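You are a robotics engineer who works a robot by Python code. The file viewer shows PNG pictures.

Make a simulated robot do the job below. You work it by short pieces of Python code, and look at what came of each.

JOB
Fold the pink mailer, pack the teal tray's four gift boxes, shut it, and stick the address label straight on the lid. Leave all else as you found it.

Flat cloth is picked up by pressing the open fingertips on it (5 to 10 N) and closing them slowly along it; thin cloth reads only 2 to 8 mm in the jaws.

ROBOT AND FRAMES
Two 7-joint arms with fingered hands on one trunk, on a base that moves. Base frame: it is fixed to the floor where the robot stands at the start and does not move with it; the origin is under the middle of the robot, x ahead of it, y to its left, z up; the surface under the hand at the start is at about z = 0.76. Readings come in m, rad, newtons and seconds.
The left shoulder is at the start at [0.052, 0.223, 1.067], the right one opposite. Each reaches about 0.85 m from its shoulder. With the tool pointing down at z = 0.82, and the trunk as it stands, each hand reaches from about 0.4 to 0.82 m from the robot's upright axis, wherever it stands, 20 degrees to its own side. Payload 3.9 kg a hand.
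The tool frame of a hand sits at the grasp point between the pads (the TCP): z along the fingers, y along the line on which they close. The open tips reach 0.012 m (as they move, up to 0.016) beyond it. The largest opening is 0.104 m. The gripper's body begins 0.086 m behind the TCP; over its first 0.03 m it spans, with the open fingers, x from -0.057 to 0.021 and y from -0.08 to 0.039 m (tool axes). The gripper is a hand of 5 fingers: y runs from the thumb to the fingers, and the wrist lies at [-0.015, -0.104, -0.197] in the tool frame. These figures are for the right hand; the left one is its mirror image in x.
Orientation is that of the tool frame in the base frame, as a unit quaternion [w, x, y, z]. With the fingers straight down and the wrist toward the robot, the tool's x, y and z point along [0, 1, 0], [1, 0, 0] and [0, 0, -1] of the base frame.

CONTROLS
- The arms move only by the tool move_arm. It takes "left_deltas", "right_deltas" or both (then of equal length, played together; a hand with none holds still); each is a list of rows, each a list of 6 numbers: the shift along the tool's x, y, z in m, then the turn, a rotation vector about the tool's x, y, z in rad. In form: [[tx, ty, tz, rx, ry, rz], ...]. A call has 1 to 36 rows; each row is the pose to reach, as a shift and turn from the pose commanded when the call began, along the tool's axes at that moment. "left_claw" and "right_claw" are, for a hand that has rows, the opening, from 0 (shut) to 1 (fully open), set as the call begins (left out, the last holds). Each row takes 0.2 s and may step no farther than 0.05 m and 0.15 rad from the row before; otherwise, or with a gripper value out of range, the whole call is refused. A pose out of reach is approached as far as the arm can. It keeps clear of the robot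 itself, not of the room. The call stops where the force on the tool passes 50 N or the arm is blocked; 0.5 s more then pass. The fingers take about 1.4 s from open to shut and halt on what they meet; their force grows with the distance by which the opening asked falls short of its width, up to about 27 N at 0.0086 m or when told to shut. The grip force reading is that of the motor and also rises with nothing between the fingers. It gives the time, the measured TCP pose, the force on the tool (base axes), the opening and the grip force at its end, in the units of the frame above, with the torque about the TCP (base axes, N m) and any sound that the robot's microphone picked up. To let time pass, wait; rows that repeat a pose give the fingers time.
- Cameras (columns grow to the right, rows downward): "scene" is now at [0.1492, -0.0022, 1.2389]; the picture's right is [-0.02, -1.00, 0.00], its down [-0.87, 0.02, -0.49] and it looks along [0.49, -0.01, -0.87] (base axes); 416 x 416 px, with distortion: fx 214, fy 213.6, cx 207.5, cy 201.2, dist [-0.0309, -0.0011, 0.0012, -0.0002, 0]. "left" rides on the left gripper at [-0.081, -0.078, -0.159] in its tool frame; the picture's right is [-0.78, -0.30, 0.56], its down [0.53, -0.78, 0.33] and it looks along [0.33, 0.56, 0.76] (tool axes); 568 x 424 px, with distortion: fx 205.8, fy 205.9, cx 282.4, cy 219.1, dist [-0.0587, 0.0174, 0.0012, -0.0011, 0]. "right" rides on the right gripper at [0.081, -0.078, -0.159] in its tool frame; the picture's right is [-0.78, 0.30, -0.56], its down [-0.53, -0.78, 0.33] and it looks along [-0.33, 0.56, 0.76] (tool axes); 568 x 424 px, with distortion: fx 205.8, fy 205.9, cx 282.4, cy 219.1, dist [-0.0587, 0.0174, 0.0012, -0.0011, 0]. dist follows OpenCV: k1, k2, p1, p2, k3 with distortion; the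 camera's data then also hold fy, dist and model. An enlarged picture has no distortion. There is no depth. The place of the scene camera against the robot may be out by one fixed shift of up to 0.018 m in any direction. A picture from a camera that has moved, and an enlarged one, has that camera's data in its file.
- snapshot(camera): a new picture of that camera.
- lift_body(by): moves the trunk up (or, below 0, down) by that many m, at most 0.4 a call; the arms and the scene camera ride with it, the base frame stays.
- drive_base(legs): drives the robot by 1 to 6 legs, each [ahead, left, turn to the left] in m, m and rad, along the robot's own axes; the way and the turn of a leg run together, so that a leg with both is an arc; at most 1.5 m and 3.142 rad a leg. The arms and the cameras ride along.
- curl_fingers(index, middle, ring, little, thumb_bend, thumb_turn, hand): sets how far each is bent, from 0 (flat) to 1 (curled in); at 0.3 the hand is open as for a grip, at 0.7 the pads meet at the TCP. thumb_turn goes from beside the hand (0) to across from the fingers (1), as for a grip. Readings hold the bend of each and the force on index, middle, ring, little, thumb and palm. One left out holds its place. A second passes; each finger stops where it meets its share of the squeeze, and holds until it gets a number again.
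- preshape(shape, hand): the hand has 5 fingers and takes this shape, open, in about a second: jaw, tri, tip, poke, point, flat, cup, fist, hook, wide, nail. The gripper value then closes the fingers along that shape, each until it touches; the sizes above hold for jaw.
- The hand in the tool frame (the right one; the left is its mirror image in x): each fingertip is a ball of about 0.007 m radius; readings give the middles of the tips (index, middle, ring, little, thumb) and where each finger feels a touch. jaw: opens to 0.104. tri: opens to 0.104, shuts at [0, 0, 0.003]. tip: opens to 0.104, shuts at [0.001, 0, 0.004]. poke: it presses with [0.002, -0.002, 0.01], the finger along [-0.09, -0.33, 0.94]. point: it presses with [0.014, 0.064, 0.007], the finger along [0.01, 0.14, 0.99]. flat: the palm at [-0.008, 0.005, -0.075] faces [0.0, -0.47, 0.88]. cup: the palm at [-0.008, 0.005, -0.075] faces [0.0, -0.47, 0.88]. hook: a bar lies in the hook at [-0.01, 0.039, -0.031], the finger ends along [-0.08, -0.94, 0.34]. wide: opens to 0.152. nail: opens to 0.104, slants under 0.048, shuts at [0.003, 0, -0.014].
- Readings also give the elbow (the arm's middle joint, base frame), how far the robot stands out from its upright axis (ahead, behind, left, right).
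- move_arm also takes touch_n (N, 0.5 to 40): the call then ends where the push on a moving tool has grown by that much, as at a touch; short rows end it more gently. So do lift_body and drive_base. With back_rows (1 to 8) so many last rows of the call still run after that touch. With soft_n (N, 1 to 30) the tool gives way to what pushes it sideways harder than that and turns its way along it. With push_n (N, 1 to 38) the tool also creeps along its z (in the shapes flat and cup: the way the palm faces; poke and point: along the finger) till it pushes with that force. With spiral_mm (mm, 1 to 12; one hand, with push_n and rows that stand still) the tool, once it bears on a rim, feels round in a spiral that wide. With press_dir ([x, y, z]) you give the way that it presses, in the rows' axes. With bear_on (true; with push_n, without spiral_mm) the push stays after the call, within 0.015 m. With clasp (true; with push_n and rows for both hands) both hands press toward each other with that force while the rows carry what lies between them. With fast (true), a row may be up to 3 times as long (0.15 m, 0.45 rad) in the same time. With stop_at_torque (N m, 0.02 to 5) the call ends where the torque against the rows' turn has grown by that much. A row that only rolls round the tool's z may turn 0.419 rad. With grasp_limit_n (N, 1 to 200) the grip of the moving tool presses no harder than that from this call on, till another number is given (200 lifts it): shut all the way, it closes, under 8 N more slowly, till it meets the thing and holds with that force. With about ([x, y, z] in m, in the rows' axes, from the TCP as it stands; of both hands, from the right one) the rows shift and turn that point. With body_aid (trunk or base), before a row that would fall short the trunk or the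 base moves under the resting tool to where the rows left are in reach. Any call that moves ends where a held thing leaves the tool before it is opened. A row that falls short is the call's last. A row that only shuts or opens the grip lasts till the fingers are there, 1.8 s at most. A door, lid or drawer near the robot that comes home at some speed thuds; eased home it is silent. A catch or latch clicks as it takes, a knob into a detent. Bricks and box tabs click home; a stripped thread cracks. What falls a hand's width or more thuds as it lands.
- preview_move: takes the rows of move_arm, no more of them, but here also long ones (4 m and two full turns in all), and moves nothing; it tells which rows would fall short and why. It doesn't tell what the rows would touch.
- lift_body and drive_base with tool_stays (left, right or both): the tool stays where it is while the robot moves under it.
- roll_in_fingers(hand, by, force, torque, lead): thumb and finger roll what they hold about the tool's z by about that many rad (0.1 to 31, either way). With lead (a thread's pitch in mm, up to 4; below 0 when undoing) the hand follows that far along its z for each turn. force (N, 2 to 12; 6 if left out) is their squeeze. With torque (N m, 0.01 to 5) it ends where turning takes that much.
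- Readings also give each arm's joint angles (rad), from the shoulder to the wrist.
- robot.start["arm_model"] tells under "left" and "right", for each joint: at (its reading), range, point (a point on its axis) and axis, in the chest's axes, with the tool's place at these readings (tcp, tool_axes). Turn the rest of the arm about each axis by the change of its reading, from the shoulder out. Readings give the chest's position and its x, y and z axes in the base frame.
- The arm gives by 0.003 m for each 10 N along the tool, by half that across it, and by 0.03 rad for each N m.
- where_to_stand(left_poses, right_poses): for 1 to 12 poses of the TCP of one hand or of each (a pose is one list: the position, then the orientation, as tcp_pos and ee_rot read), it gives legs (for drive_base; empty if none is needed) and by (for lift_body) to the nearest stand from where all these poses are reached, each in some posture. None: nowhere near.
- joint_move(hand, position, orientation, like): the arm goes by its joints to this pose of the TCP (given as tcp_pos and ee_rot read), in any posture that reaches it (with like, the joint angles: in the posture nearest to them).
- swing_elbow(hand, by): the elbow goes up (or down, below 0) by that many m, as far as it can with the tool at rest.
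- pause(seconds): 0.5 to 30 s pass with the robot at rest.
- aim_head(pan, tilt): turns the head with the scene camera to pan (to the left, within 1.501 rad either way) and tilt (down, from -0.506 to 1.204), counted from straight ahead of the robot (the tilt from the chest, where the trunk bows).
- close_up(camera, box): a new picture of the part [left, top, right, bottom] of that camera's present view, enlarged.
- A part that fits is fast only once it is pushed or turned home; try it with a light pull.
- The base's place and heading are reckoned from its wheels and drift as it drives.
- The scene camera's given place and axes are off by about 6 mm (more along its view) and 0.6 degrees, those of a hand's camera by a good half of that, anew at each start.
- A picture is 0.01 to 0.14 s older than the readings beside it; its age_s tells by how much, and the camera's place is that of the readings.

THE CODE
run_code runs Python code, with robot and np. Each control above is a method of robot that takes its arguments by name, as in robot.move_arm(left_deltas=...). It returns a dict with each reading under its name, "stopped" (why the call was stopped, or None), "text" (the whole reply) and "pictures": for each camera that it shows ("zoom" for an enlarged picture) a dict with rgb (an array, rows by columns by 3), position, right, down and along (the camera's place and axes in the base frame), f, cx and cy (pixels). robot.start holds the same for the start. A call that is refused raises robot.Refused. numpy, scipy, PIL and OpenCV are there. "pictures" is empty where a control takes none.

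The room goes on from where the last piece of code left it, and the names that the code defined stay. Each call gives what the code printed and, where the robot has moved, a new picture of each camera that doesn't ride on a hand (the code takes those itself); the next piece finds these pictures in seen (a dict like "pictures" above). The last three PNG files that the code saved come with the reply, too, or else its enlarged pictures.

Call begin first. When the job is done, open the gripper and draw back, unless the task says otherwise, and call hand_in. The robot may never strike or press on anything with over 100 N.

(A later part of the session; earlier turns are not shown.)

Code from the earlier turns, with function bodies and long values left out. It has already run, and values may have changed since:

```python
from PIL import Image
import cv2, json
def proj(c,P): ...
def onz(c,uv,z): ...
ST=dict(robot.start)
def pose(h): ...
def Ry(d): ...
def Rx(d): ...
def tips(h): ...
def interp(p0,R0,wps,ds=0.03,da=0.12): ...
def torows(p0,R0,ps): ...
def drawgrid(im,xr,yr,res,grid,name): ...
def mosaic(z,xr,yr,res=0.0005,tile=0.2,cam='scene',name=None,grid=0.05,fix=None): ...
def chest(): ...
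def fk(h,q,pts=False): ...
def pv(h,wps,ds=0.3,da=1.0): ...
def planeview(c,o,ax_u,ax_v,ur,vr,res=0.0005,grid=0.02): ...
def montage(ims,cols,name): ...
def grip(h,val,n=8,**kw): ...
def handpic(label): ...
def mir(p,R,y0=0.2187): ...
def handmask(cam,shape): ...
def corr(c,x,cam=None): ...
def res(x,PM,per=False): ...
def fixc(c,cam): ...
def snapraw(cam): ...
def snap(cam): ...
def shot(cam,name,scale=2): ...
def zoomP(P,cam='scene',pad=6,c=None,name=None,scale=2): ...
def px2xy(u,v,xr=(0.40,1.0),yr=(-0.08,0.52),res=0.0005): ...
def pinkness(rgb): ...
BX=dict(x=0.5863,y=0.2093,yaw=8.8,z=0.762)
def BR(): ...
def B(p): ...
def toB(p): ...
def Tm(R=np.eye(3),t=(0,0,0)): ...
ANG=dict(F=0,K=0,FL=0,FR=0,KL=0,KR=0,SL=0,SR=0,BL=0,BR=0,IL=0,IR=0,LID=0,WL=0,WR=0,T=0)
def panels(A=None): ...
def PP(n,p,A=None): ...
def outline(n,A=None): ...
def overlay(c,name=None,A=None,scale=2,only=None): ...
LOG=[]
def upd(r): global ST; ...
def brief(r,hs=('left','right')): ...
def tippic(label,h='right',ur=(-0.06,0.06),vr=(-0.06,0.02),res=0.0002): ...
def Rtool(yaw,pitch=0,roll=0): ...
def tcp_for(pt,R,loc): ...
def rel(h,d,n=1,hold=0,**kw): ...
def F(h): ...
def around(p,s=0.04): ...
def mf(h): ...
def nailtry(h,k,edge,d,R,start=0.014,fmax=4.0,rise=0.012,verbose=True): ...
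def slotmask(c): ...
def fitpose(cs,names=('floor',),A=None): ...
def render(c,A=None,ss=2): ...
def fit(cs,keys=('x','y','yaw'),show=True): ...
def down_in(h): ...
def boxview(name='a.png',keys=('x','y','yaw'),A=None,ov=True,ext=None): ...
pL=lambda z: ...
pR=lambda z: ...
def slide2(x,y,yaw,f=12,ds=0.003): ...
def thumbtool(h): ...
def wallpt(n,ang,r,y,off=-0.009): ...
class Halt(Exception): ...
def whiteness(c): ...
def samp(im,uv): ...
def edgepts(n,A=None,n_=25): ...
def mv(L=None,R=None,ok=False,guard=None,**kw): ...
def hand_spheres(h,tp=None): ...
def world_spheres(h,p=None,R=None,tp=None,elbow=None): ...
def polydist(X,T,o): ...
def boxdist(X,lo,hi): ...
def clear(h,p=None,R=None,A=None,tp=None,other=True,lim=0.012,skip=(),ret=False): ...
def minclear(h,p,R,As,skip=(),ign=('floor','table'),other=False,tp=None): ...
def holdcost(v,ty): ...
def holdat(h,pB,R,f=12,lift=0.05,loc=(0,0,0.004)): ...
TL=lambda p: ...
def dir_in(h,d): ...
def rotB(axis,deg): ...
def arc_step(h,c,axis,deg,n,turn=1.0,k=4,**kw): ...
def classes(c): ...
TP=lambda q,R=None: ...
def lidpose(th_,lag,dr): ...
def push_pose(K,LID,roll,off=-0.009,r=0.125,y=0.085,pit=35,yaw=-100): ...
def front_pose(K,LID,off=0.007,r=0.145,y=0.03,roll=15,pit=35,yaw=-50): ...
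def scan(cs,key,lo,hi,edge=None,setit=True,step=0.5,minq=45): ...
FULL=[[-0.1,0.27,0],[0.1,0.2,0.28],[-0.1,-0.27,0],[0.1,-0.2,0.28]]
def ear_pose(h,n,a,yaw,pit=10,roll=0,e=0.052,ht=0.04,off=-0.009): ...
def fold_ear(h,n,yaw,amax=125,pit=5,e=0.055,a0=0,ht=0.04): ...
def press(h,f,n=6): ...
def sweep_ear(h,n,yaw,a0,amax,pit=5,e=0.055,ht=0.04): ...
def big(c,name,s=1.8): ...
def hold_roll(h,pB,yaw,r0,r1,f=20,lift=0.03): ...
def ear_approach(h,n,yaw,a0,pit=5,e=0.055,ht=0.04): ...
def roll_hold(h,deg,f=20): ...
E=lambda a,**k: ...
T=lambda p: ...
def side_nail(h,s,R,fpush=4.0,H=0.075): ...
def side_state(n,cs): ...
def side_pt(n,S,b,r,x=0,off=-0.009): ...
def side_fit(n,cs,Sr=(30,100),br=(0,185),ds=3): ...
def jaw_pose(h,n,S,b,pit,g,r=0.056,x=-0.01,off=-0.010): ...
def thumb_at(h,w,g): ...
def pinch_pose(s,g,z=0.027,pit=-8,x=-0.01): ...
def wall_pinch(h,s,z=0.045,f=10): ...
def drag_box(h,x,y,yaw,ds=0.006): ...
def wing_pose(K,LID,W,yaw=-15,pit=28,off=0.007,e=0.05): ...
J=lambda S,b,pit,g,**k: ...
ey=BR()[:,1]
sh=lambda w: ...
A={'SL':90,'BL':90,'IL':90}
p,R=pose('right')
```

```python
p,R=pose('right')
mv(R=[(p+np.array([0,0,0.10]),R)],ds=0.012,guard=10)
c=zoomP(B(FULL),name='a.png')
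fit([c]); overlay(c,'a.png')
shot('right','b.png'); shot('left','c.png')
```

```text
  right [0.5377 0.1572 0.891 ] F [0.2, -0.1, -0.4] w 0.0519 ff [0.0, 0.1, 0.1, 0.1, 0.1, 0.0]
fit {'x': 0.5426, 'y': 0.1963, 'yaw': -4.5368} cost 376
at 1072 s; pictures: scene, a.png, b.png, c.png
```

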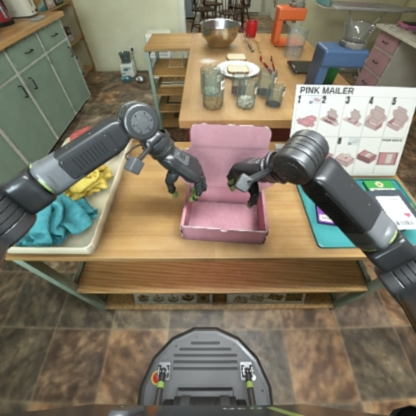

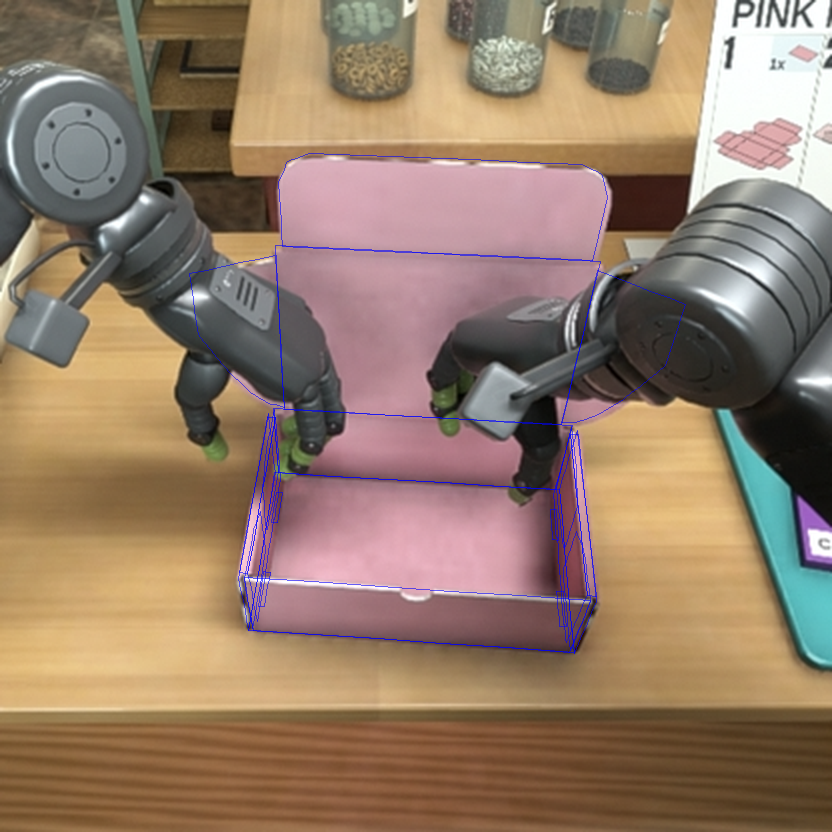

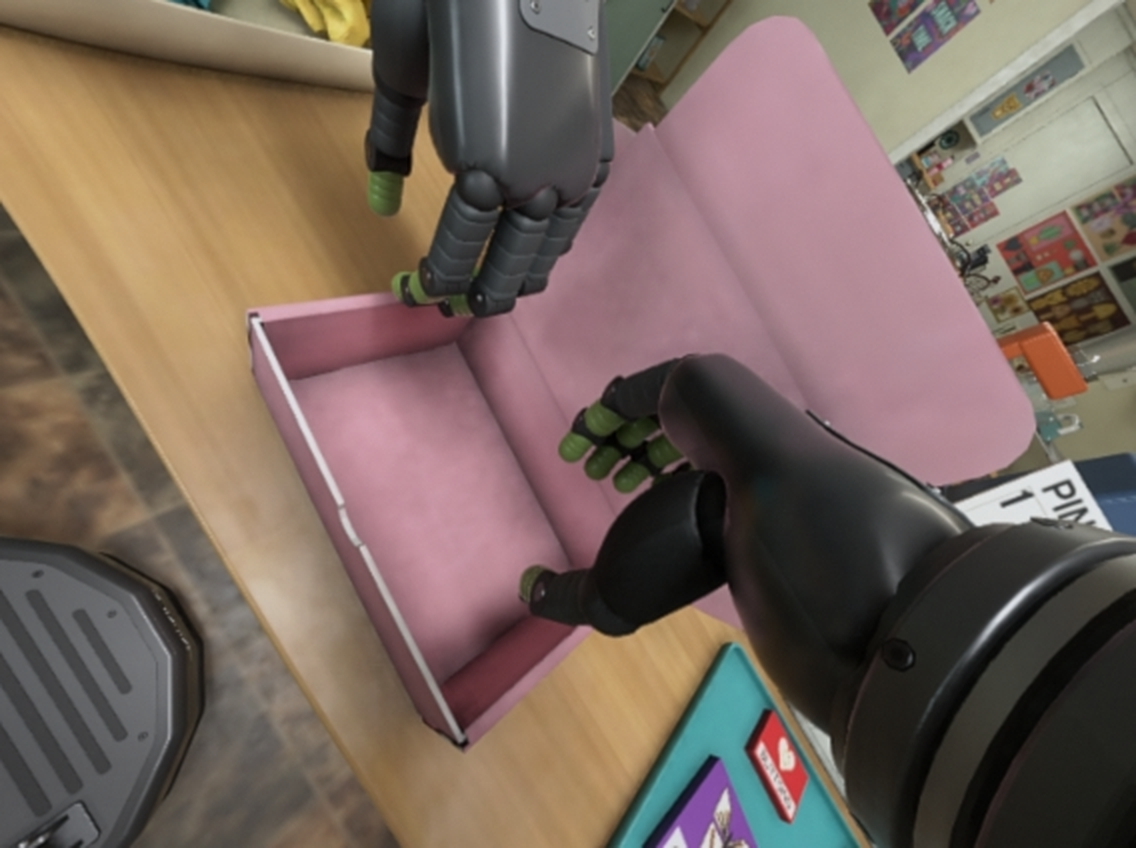

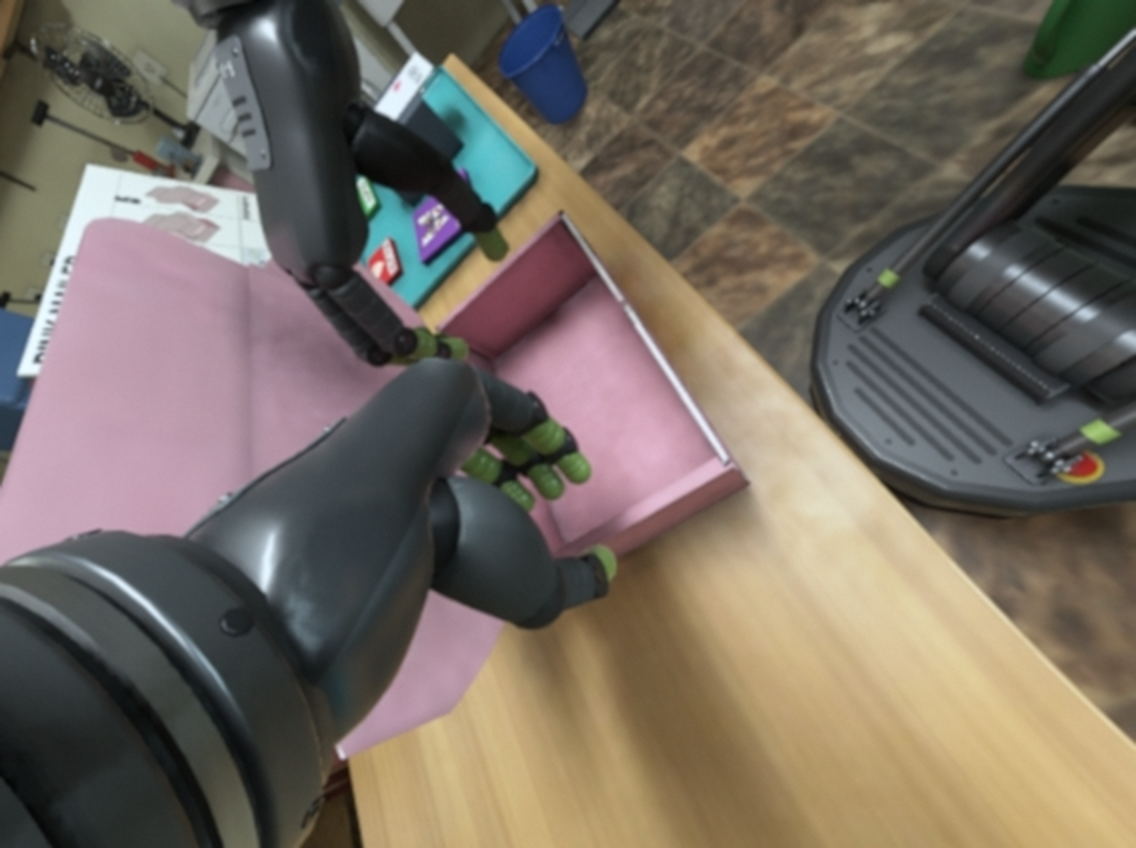

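```python
c=zoomP(B(np.array([[-0.08,0.08,0],[0.08,0.08,0],[-0.08,0.125,0.075],[0.08,0.125,0.075]])),'right',name='a.png')
c2=zoomP(B(np.array([[-0.08,-0.08,0],[0.08,-0.08,0],[-0.08,-0.125,0.075],[0.08,-0.125,0.075]])),'left',name='b.png')
for l in LOG[-9:]:
    print(l[:400].replace('\n',' | ')); print([x for x in l.split('\n') if 'click' in x]); print()
```

```text
clock: 1052.2 | left_tcp_pos: [0.5419, 0.3032, 0.7935] | left_ee_rot: [-0.069, 0.997, -0.044, 0.003] | left_wrist_force: [-0.9, -1.0, 3.7] | left_mean force: [-0.83, -0.74, 4.72] | left_wrist_torque: [-0.08, 0.01, 0.04] | left_gripper_width: 0.0224 | left_gripper_force: 7.4 | left_shape: jaw | left_bend: [0.62, 0.61, 0.63, 0.65, 0.62, 1.0] | left_finger forces: [6.3, 2.4, 0.5, 0.0, 7.1, 0.0] | left_fingertips: [[-0.006
[]

clock: 1053.9 | left_tcp_pos: [0.5422, 0.3067, 0.792] | left_ee_rot: [-0.073, 0.997, -0.041, 0.003] | left_wrist_force: [-2.4, -1.5, 3.6] | left_mean force: [-1.84, -0.87, 3.98] | left_wrist_torque: [-0.08, -0.04, -0.01] | left_gripper_width: 0.0205 | left_gripper_force: 15.2 | left_shape: jaw | left_bend: [0.64, 0.63, 0.65, 0.65, 0.63, 1.0] | left_finger forces: [7.0, 2.3, 1.9, 0.1, 9.9, 0.0] | left_fingertips: [[-0.0
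[]

clock: 1055.5 | left_tcp_pos: [0.5432, 0.3102, 0.7914] | left_ee_rot: [-0.068, 0.997, -0.036, -0.001] | left_wrist_force: [-0.1, 2.0, 2.2] | left_mean force: [-0.4, 2.63, 2.0] | left_wrist_torque: [0.01, 0.01, 0.0] | left_gripper_width: 0.0139 | left_gripper_force: 10.0 | left_shape: jaw | left_bend: [0.68, 0.67, 0.67, 0.68, 0.65, 1.0] | left_finger forces: [2.1, 0.0, 0.0, 0.0, 4.4, 0.0] | left_fingertips: [[-0.0071, 0
['heard: click, click']

clock: 1057.0 | left_tcp_pos: [0.543, 0.3093, 0.793] | left_ee_rot: [-0.069, 0.997, -0.04, 0.004] | left_wrist_force: [0.8, 2.2, -0.9] | left_mean force: [0.04, 1.93, -0.06] | left_wrist_torque: [-0.02, -0.02, 0.04] | left_gripper_width: 0.0104 | left_gripper_force: 8.9 | left_shape: jaw | left_bend: [0.68, 0.68, 0.68, 0.7, 0.67, 1.0] | left_finger forces: [3.3, 0.7, 0.3, 0.0, 6.4, 0.0] | left_fingertips: [[-0.006, 0.0
[]

clock: 1060.0 | left_tcp_pos: [0.5419, 0.3099, 0.7931] | left_ee_rot: [-0.069, 0.997, -0.04, 0.004] | left_wrist_force: [-0.2, -1.6, 0.4] | left_mean force: [-0.04, 0.38, -0.39] | left_wrist_torque: [0.02, 0.0, 0.02] | left_gripper_width: 0.0155 | left_gripper_force: 0.0 | left_shape: jaw | left_bend: [0.66, 0.66, 0.66, 0.68, 0.64, 1.0] | left_finger forces: [0.3, 0.4, 0.0, 0.0, 0.0, 0.0] | left_fingertips: [[-0.0056, 
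['heard: click, click, click, click']

clock: 1061.8 | left_tcp_pos: [0.5418, 0.3101, 0.7932] | left_ee_rot: [-0.069, 0.997, -0.04, 0.004] | left_wrist_force: [-0.4, -1.1, -0.5] | left_mean force: [-0.05, -0.15, -0.03] | left_wrist_torque: [0.01, 0.01, 0.02] | left_gripper_width: 0.0315 | left_gripper_force: 0.0 | left_shape: jaw | left_bend: [0.58, 0.58, 0.59, 0.58, 0.58, 1.0] | left_finger forces: [0.0, 0.0, 0.1, 0.1, 0.0, 0.0] | left_fingertips: [[-0.005
[]

clock: 1066.0 | left_tcp_pos: [0.5425, 0.3099, 0.8836] | left_ee_rot: [-0.069, 0.997, -0.04, 0.004] | left_wrist_force: [-0.6, 0.1, -0.5] | left_wrist_torque: [0.01, 0.03, -0.03] | left_gripper_width: 0.0315 | left_gripper_force: 0.0 | left_shape: jaw | left_bend: [0.58, 0.58, 0.59, 0.58, 0.58, 1.0] | left_finger forces: [0.1, 0.0, 0.0, 0.1, 0.0, 0.0] | left_fingertips: [[-0.0057, 0.022, 0.0046], [0.0108, 0.0231, 0.0
[]

clock: 1067.7 | left_tcp_pos: [0.5446, 0.3089, 0.8837] | left_ee_rot: [-0.069, 0.997, -0.04, 0.004] | left_wrist_force: [-0.1, -0.5, 0.1] | left_wrist_torque: [0.03, -0.02, -0.01] | left_gripper_width: 0.0315 | left_gripper_force: 0.1 | left_shape: jaw | left_bend: [0.58, 0.58, 0.59, 0.58, 0.58, 1.0] | left_finger forces: [0.0, 0.0, 0.1, 0.0, 0.0, 0.0] | left_fingertips: [[-0.0057, 0.022, 0.0046], [0.0108, 0.0231, 0.
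[]

clock: 1072.0 | left_tcp_pos: [0.5447, 0.3089, 0.8834] | left_ee_rot: [-0.069, 0.997, -0.04, 0.004] | left_wrist_force: [0.3, -0.5, -0.5] | left_wrist_torque: [0.02, -0.02, 0.0] | left_gripper_width: 0.0315 | left_gripper_force: 0.2 | left_shape: jaw | left_bend: [0.58, 0.58, 0.59, 0.58, 0.58, 1.0] | left_finger forces: [0.0, 0.2, 0.0, 0.0, 0.0, 0.1] | left_fingertips: [[-0.0057, 0.022, 0.0046], [0.0108, 0.0231, 0.00
[]
at 1072 s; pictures: a.png, b.png
```

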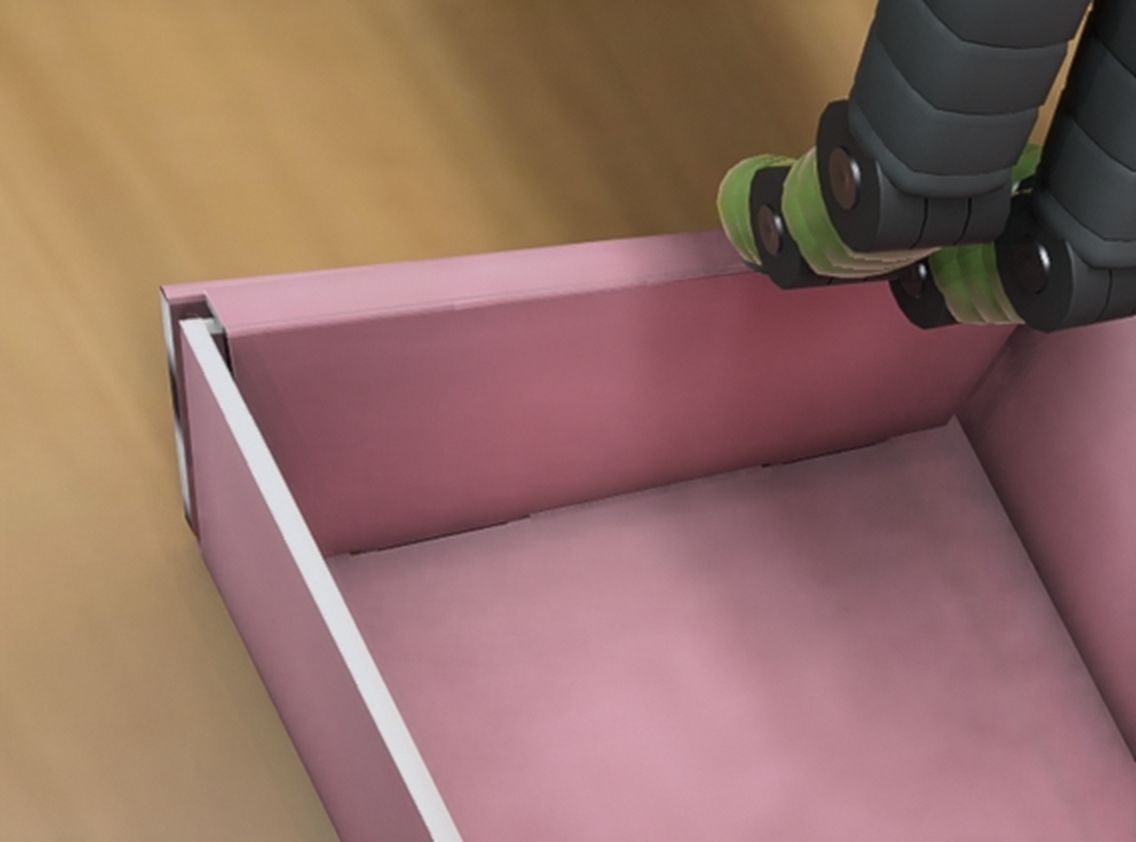

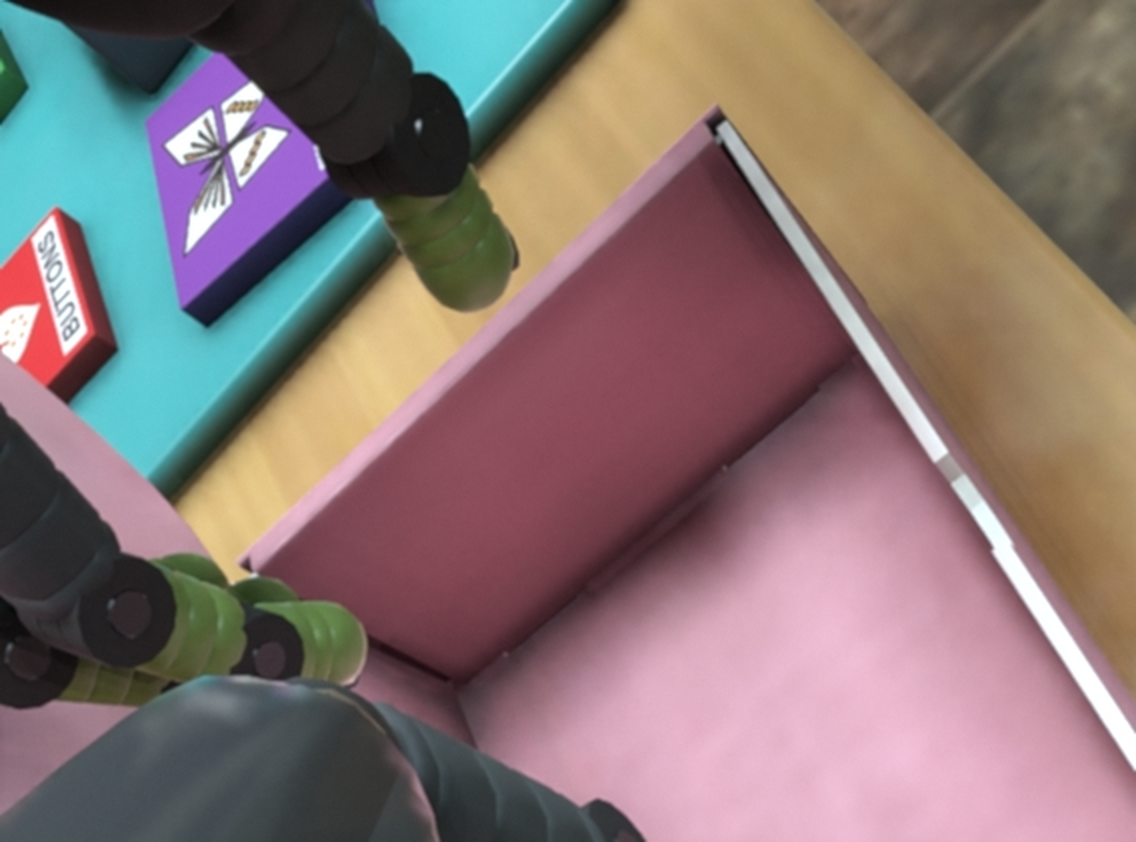

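```python
for i,l in enumerate(LOG):
    for x in l.split('\n'):
        if 'leant' in x: print(i,l.split('\n')[0],x[:160])
print(ST['stands out'],ST['robot x, y, heading'],ST['trunk travel left (down, up)'])
pl,Rl=pose('left'); pr,Rr=pose('right')
wl=[(pl+[-0.01,0.02,0.04],Rl),(np.array([0.50,0.42,0.96]),Rtool(-55,0))]
wr=[(pr+[-0.02,0,0.04],Rr),(np.array([0.47,0.05,0.97]),Rtool(35,0))]
for w in wl: clear('left',*w)
for w in wr: clear('right',*w)
pv('left',wl); pv('right',wr)
```

```text
[0.556, 0.386, 0.43, 0.458] [0.0652, 0.256, 0.0] [-0.263, 0.128]
left reach 0.472 []
left reach 0.373 []
right reach 0.352 []
right reach 0.303 []
left every row is in reach
right every row is in reach
at 1072 s; pictures: scene
```

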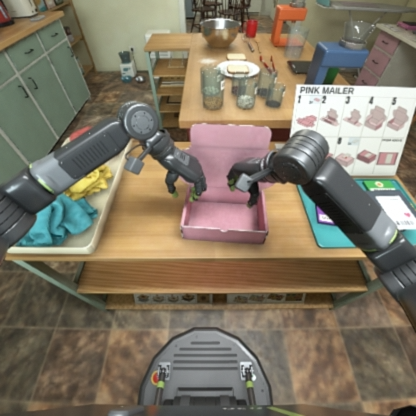

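```python
wl=[(pl+[-0.01,0.02,0.04],Rl),(np.array([0.48,0.45,0.97]),Rtool(-30,0))]
wr=[(pr+[-0.02,0,0.04],Rr),(np.array([0.49,0.03,0.97]),Rtool(35,0))]
pv('left',wl); pv('right',wr)
for dy in (0,-0.1,-0.2,-0.3,-0.4,-0.5):
    clear('left',wl[1][0]+[0,dy,0],wl[1][1],other=False,lim=0.05)
    clear('right',wr[1][0]+[0,dy,0],wr[1][1],other=False,lim=0.05)
```

```text
left every row is in reach
right every row is in reach
left reach 0.317 []
right reach 0.326 []
left reach 0.320 []
right reach 0.361 []
left reach 0.352 []
right reach 0.417 []
left reach 0.407 []
right reach 0.488 []
left reach 0.477 []
right reach 0.567 []
left reach 0.556 []
right reach 0.652 []
at 1072 s; pictures: scene
```

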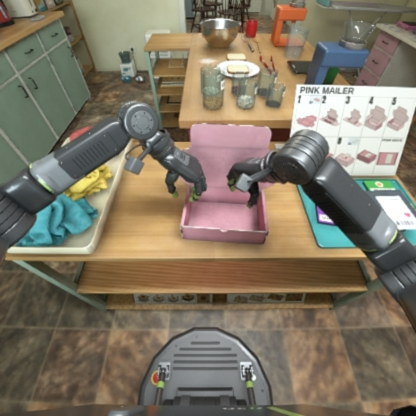

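```python
mv(L=wl,R=wr,ds=0.02,da=0.08)
print(ST['left_elbow'],ST['right_elbow'],ST['stands out'])
r=upd(robot.aim_head(pan=-0.9,tilt=0.9)); shot('scene','a.png')
r=upd(robot.aim_head(pan=-1.5,tilt=0.8)); shot('scene','b.png')
```

```text
left [0.478  0.4509 0.9711] F [-0.7, 0.2, 0.2] w 0.0315 ff [0.0, 0.0, 0.0, 0.1, 0.0, 0.0]
  right [0.4874 0.0288 0.9702] F [0.2, -0.6, -0.2] w 0.0519 ff [0.0, 0.1, 0.1, 0.0, 0.1, 0.0]
[0.2407, 0.7576, 1.0723] [0.2335, -0.2204, 0.9984] [0.498, 0.387, 0.579, 0.557]
at 1079 s; pictures: scene, a.png, b.png
```

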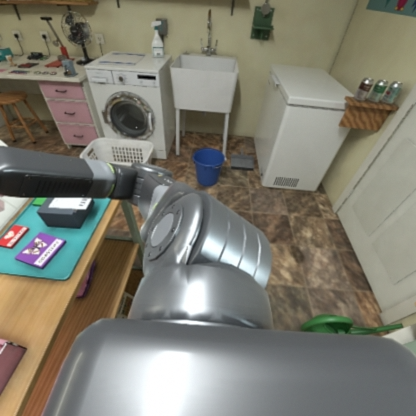

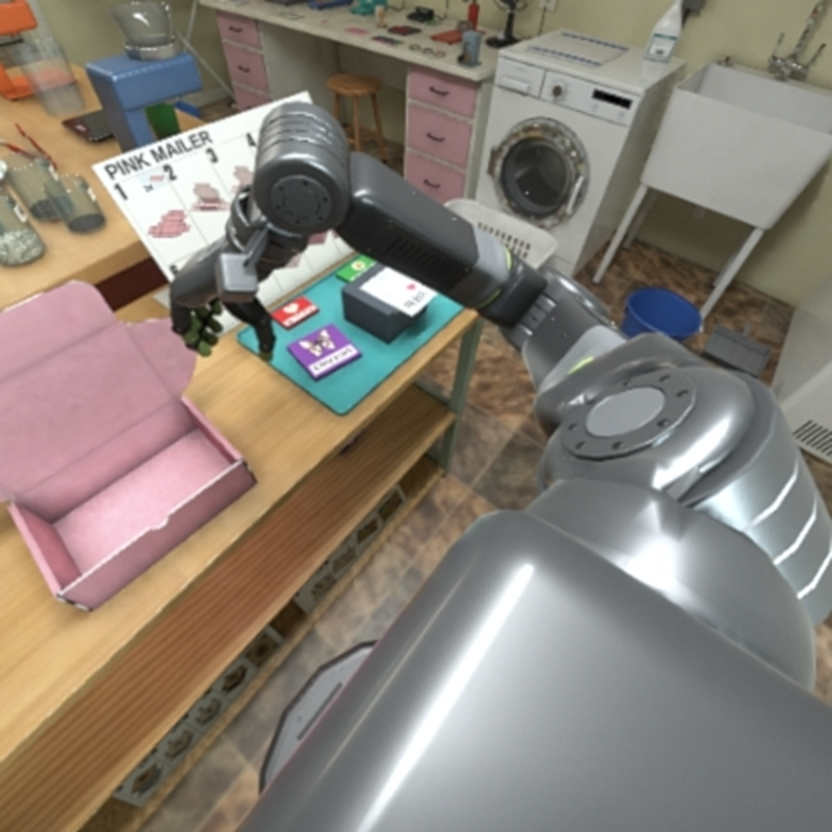

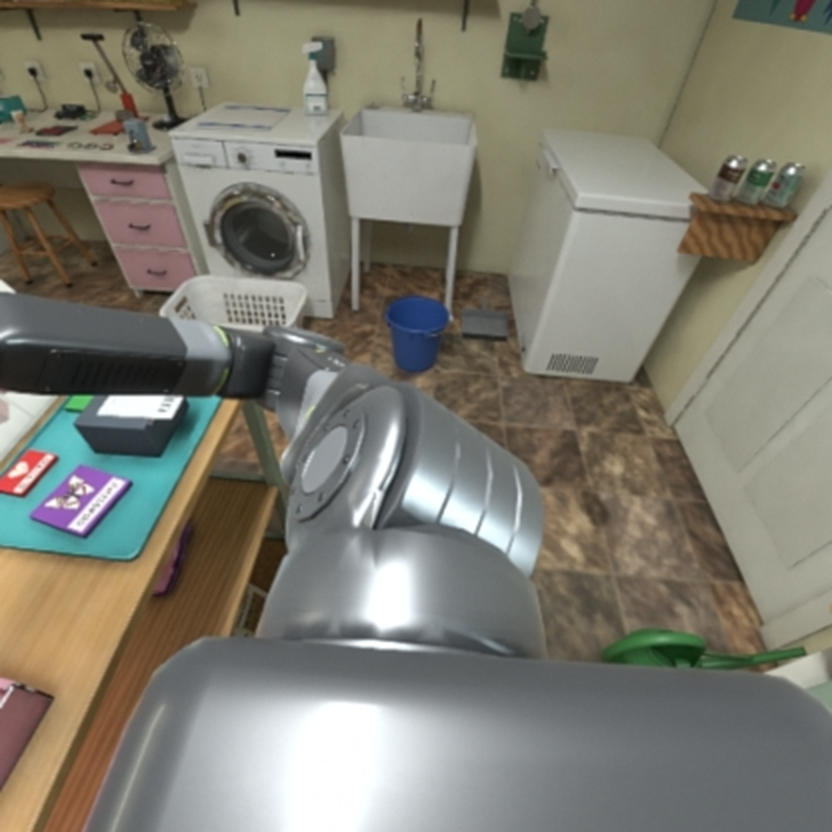

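```python
c=snap('scene')
for uv in [(303,326),(330,316),(350,326),(400,326)]:
    print(uv,[np.round(onz(c,uv,z),2) for z in (0.0,0.15,0.3)])
r=upd(robot.aim_head(pan=-1.5,tilt=1.2)); shot('scene','b.png')
```

```text
(303, 326) [array([[-0.51, -0.23,  0.  ]]), array([[-0.45, -0.19,  0.15]]), array([[-0.38, -0.14,  0.3 ]])]
(330, 316) [array([[-0.69, -0.3 ,  0.  ]]), array([[-0.6 , -0.25,  0.15]]), array([[-0.52, -0.2 ,  0.3 ]])]
(350, 326) [array([[-0.8 , -0.25,  0.  ]]), array([[-0.7 , -0.2 ,  0.15]]), array([[-0.6 , -0.16,  0.3 ]])]
(400, 326) [array([[-1.12, -0.26,  0.  ]]), array([[-0.98, -0.22,  0.15]]), array([[-0.85, -0.17,  0.3 ]])]
at 1081 s; pictures: scene, b.png
```

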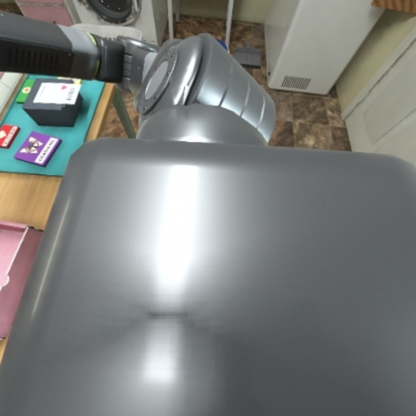

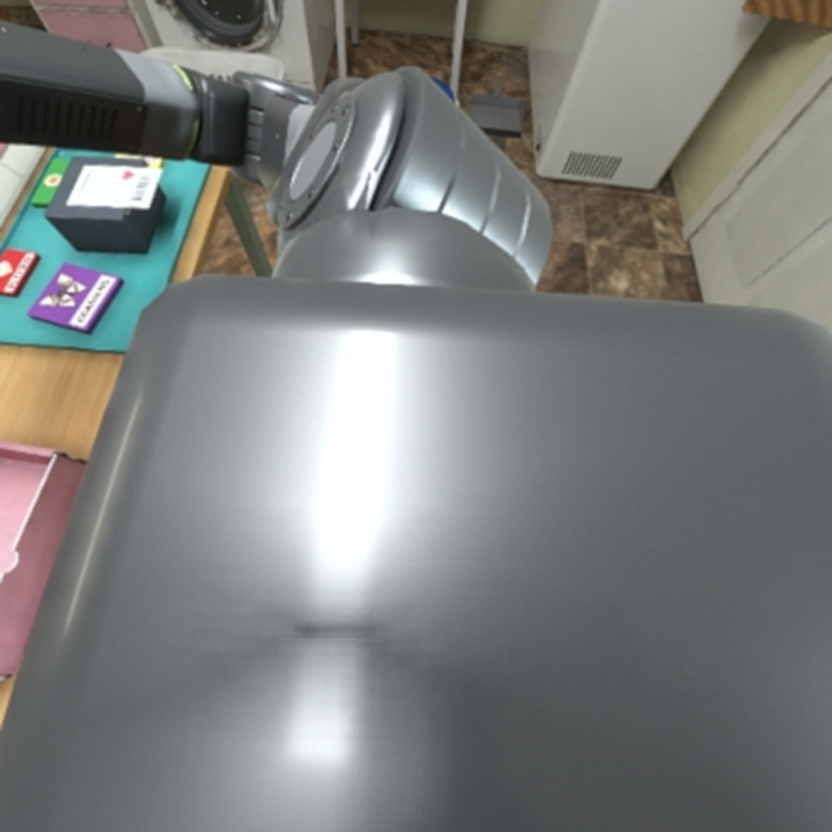

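```python
upd(robot.aim_head(pan=0,tilt=0.85))
r=upd(robot.drive_base(legs=[[0.01,-0.40,0]])); print(r['stopped'],ST['robot x, y, heading'])
c=snap('scene')
zc=zoomP([[0.74,-0.04,0.76],[0.74,-0.47,0.76],[0.885,-0.04,1.026],[0.885,-0.47,1.026]],name='a.png')
zt=zoomP([[0.45,-0.07,0.76],[0.45,-0.47,0.76],[0.73,-0.07,0.78],[0.73,-0.47,0.78]],name='b.png')
```

```text
None [0.0714, -0.1431, 0.007]
at 1086 s; pictures: scene, a.png, b.png
```

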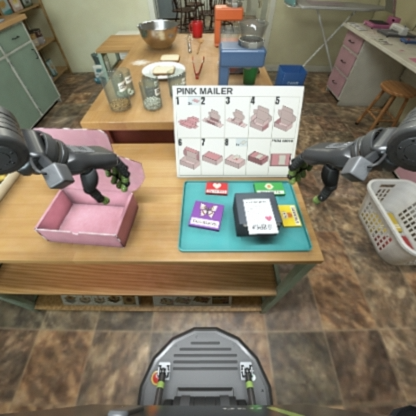

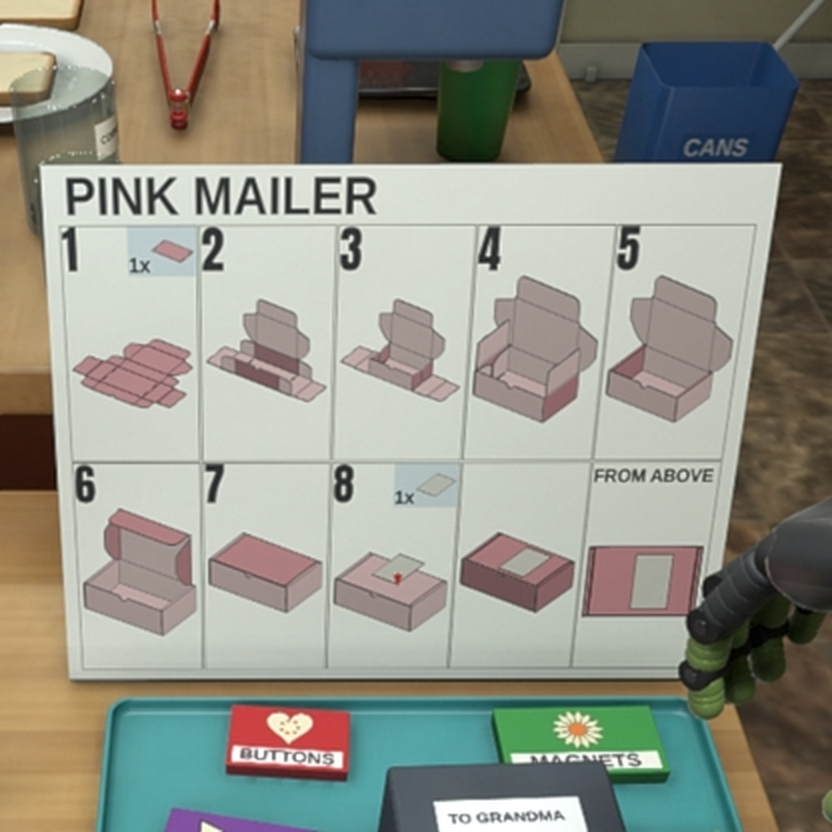

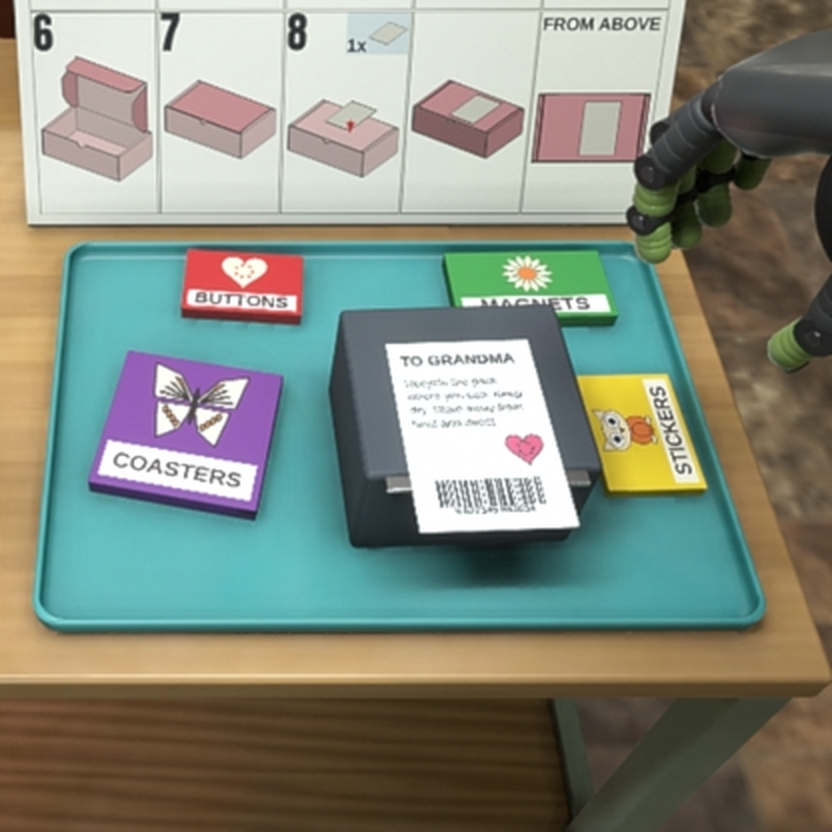

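```python
G0=dict(purple=(0.57,-0.15,0.78),red=(0.68,-0.185,0.78),green=(0.68,-0.36,0.78),yellow=(0.57,-0.41,0.78))
ZS={k:zoomP(around(np.array(p),0.06)) for k,p in G0.items()}
shot('right','a.png'); shot('left','b.png')
```

```text
at 1086 s; pictures: a.png, b.png
```

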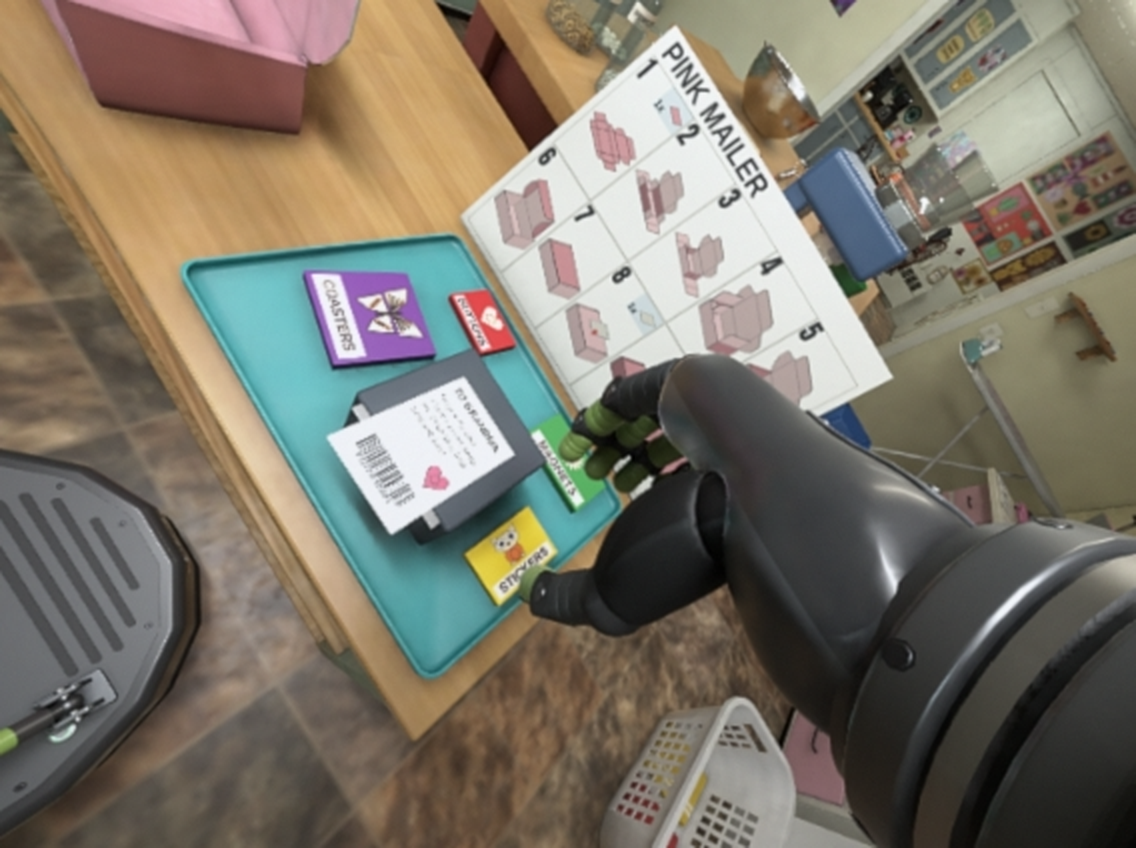

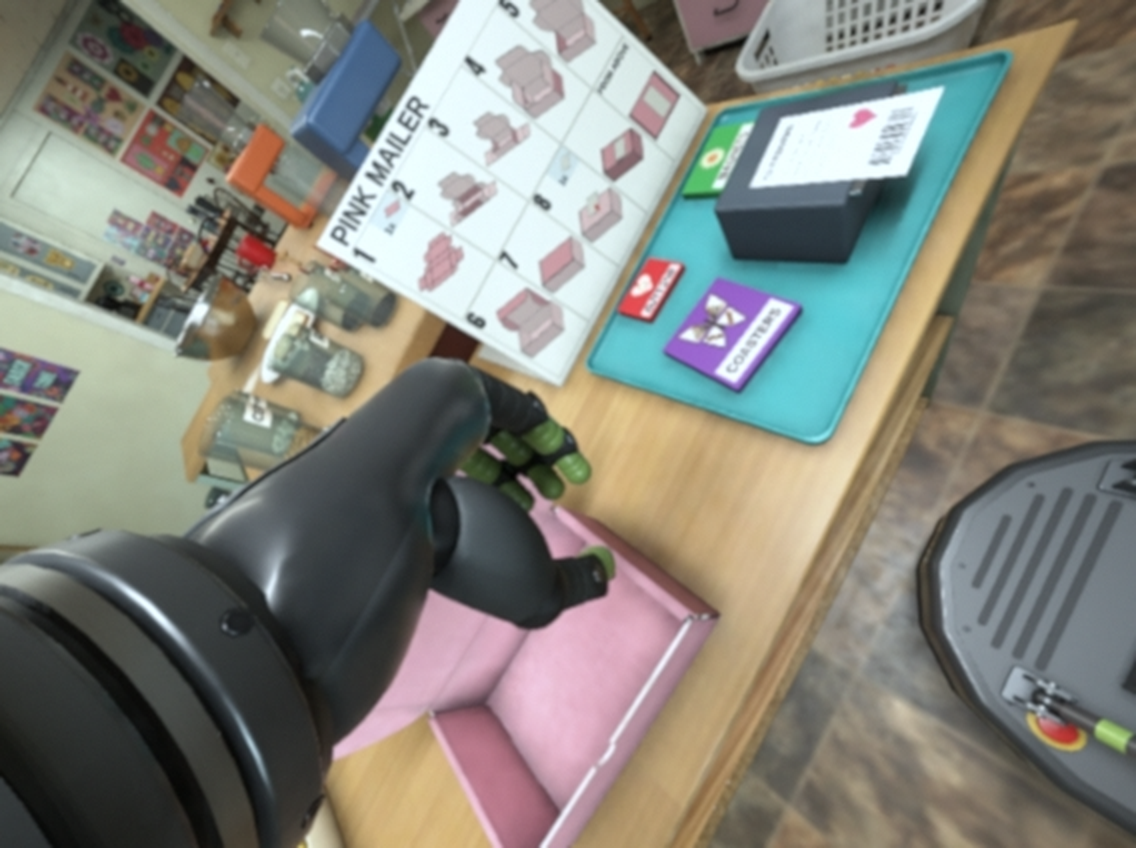

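```python
ZR={k:zoomP(around(np.array(p),0.06),'right') for k,p in G0.items()}
ZL={k:zoomP(around(np.array(p),0.06),'left') for k,p in G0.items() if k!='yellow'}
def orth(c,z,xr,yr,res=0.0004):
    xs=np.arange(xr[1],xr[0],-res); ys=np.arange(yr[1],yr[0],-res)
    X,Y=np.meshgrid(xs,ys,indexing='ij'); uv=proj(c,np.c_[X.ravel(),Y.ravel(),np.full(X.size,z)])
    return cv2.remap(c['rgb'],uv[:,0].reshape(X.shape).astype(np.float32),uv[:,1].reshape(X.shape).astype(np.float32),cv2.INTER_CUBIC)
def zmatch(c1,c2,p,h=0.018,zs=np.arange(0.762,0.80,0.002)):
    out=[]
    for z in zs:
        a=orth(c1,z,(p[0]-h,p[0]+h),(p[1]-h,p[1]+h)).astype(np.float32).mean(2)
        b=orth(c2,z,(p[0]-h-0.008,p[0]+h+0.008),(p[1]-h-0.008,p[1]+h+0.008)).astype(np.float32).mean(2)
        m=cv2.matchTemplate(b,a,cv2.TM_CCOEFF_NORMED); i,j=np.unravel_index(m.argmax(),m.shape)
        out.append((z,m.max(),-(i-20)*0.4,-(j-20)*0.4))
    out=np.array(out); ok=out[out[:,1]>0.8*out[:,1].max()]; b=ok[np.hypot(ok[:,2],ok[:,3]).argmin()]
    return np.round(b,3)
for k,p in G0.items():
    print(k,'S-R',zmatch(ZS[k],ZR[k],p), ('S-L',zmatch(ZS[k],ZL[k],p),'R-L',zmatch(ZR[k],ZL[k],p)) if k in ZL else '')
ims=[]
for k,p in G0.items():
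    for D in (ZS,ZR):
        ims.append(Image.fromarray(orth(D[k],0.778,(p[0]-0.07,p[0]+0.07),(p[1]-0.07,p[1]+0.07))))
montage(ims,4,'a.png')
```

```text
purple S-R [0.774 0.965 2.4   1.2  ] ('S-L', array([0.774, 0.989, 0.   , 0.   ]), 'R-L', array([ 0.774,  0.972, -2.4  , -0.8  ]))
red S-R [ 0.776  0.988  3.2   -0.4  ] ('S-L', array([0.772, 0.983, 0.4  , 0.   ]), 'R-L', array([ 0.774,  0.989, -2.8  ,  0.4  ]))
green S-R [0.774 0.486 2.8   0.4  ] ('S-L', array([ 0.772,  0.984,  0.   , -0.4  ]), 'R-L', array([ 0.772,  0.614, -2.8  , -1.6  ]))
yellow S-R [0.768 0.963 2.    1.2  ]
at 1086 s; pictures: a.png
```

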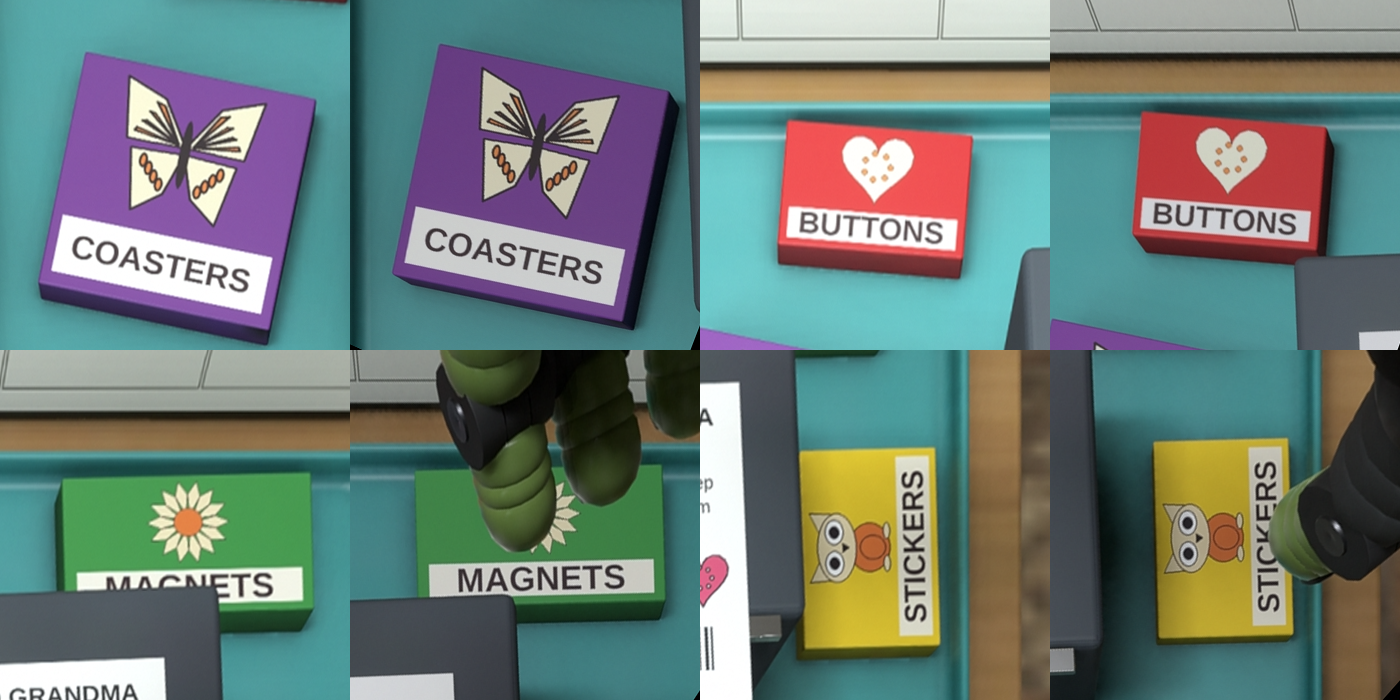

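```python
def unortho(c,p,px,z,z0=0.778):
    P=np.array([[p[0]+0.07-v*0.0004,p[1]+0.07-u*0.0004,z0] for u,v in px]); o=np.array(c['position'])
    return o+(P-o)*((z-o[2])/(z0-o[2]))
ZT=dict(purple=0.775,red=0.774,green=0.773,yellow=0.770)
pk=dict(purple=[(ZS,[(86,52),(317,99),(269,330),(39,283)]),(ZR,[(90,44),(321,91),(274,321),(43,273)])],
 red=[(ZS,[(87,121),(273,135),(263,258),(79,243)]),(ZR,[(92,112),(277,127),(267,250),(83,235)])],
 green=[(ZS,[(63,128),(311,122),(313,258),(65,264)]),(ZR,[(65,121),(312,115),(315,251),(68,257)])],
 yellow=[(ZS,[(100,101),(235,98),(240,297),(104,300)]),(ZR,[(104,92),(238,88),(243,284),(107,288)])])
GF={}
for k in pk:
    cs=[]
    for D,px in pk[k]:
        P=unortho(D[k],G0[k],px,ZT[k]); ex=(P[0]+P[1]-P[2]-P[3])/2; ey=(P[0]+P[3]-P[1]-P[2])/2
        yaw=(np.degrees(np.arctan2(ex[1],ex[0]))+np.degrees(np.arctan2(-ey[0],ey[1])))/2
        cs.append([*P.mean(0)[:2],yaw,np.linalg.norm(ex),np.linalg.norm(ey)]); print(k,np.round(cs[-1],4))
    GF[k]=np.mean(cs,0)
def ltips(h): return np.round(np.array(ST[h+'_fingertips']),4).tolist()
for sh in ('tri','wide','jaw'):
    upd(robot.preshape(shape=sh,hand='right')); upd(robot.pause(seconds=0.8)); print(sh,ST['right_gripper_width'],ltips('right'))
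    for g in (0.75,0.6):
        grip('right',g,4); print('  ',g,ST['right_gripper_width'],ltips('right'))
im=mosaic(0.772,(0.43,0.76),(-0.48,-0.05),res=0.0004,tile=0.17,name='a.png',grid=0.02)
```

```text
purple [  0.5657  -0.1511 -11.5723   0.0949   0.0946]
purple [  0.5686  -0.1512 -11.5967   0.0945   0.0951]
red [ 0.6779 -0.1854 -4.3418  0.0495  0.0748]
red [ 0.6809 -0.1851 -4.5322  0.0499  0.0749]
green [ 0.6773 -0.3671  1.1142  0.0549  0.1001]
green [ 0.6797 -0.3664  1.3276  0.0552  0.1003]
yellow [ 0.5659 -0.4116  1.2819  0.0808  0.055 ]
yellow [ 0.5688 -0.4108  1.4331  0.0802  0.0553]
tri 0.0954 [[0.0088, 0.058, 0.0031], [-0.0088, 0.0592, 0.0049], [-0.0251, -0.007, -0.0553], [-0.0365, -0.0081, -0.0619], [-0.0002, -0.0591, 0.0022]]
   0.75 0.0791 [[0.0073, 0.0457, 0.0038], [-0.0087, 0.0458, 0.0038], [-0.0251, -0.007, -0.0553], [-0.0363, -0.0074, -0.0621], [0.0002, -0.0461, 0.0032]]
   0.6 0.063 [[0.0082, 0.0387, 0.0045], [-0.0097, 0.0383, 0.0053], [-0.0251, -0.007, -0.0553], [-0.0359, -0.0078, -0.0625], [-0.0002, -0.0388, 0.0032]]
wide 0.152 [[0.0066, 0.0834, -0.0152], [-0.0114, 0.083, -0.0134], [-0.0276, 0.0838, -0.0172], [-0.0458, 0.0778, -0.0383], [-0.0001, -0.0844, -0.0159]]
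   0.75 0.1149 [[0.0054, 0.0628, 0.0004], [-0.0114, 0.0641, 0.0006], [-0.0269, 0.064, -0.002], [-0.0431, 0.0613, -0.0226], [0.0002, -0.0652, -0.0009]]
   0.6 0.0921 [[0.0063, 0.0518, 0.0046], [-0.0116, 0.0528, 0.0045], [-0.0275, 0.053, -0.0002], [-0.0429, 0.0515, -0.0179], [-0.0002, -0.0543, 0.0029]]
jaw 0.0991 [[0.0059, 0.0584, 0.0026], [-0.0113, 0.0589, 0.0041], [-0.0271, 0.0603, 0.0001], [-0.0427, 0.0565, -0.0187], [0.0001, -0.0601, 0.0005]]
   0.75 0.0794 [[0.0054, 0.0461, 0.0035], [-0.0111, 0.0456, 0.0039], [-0.0272, 0.0472, -0.0001], [-0.0428, 0.0475, -0.0134], [0.0009, -0.0465, 0.0032]]
   0.6 0.0624 [[0.0058, 0.0374, 0.0045], [-0.0113, 0.0389, 0.0048], [-0.027, 0.0388, 0.0003], [-0.0423, 0.038, -0.0108], [-0.0002, -0.0388, 0.0034]]
at 1102 s; pictures: scene, a.png
```

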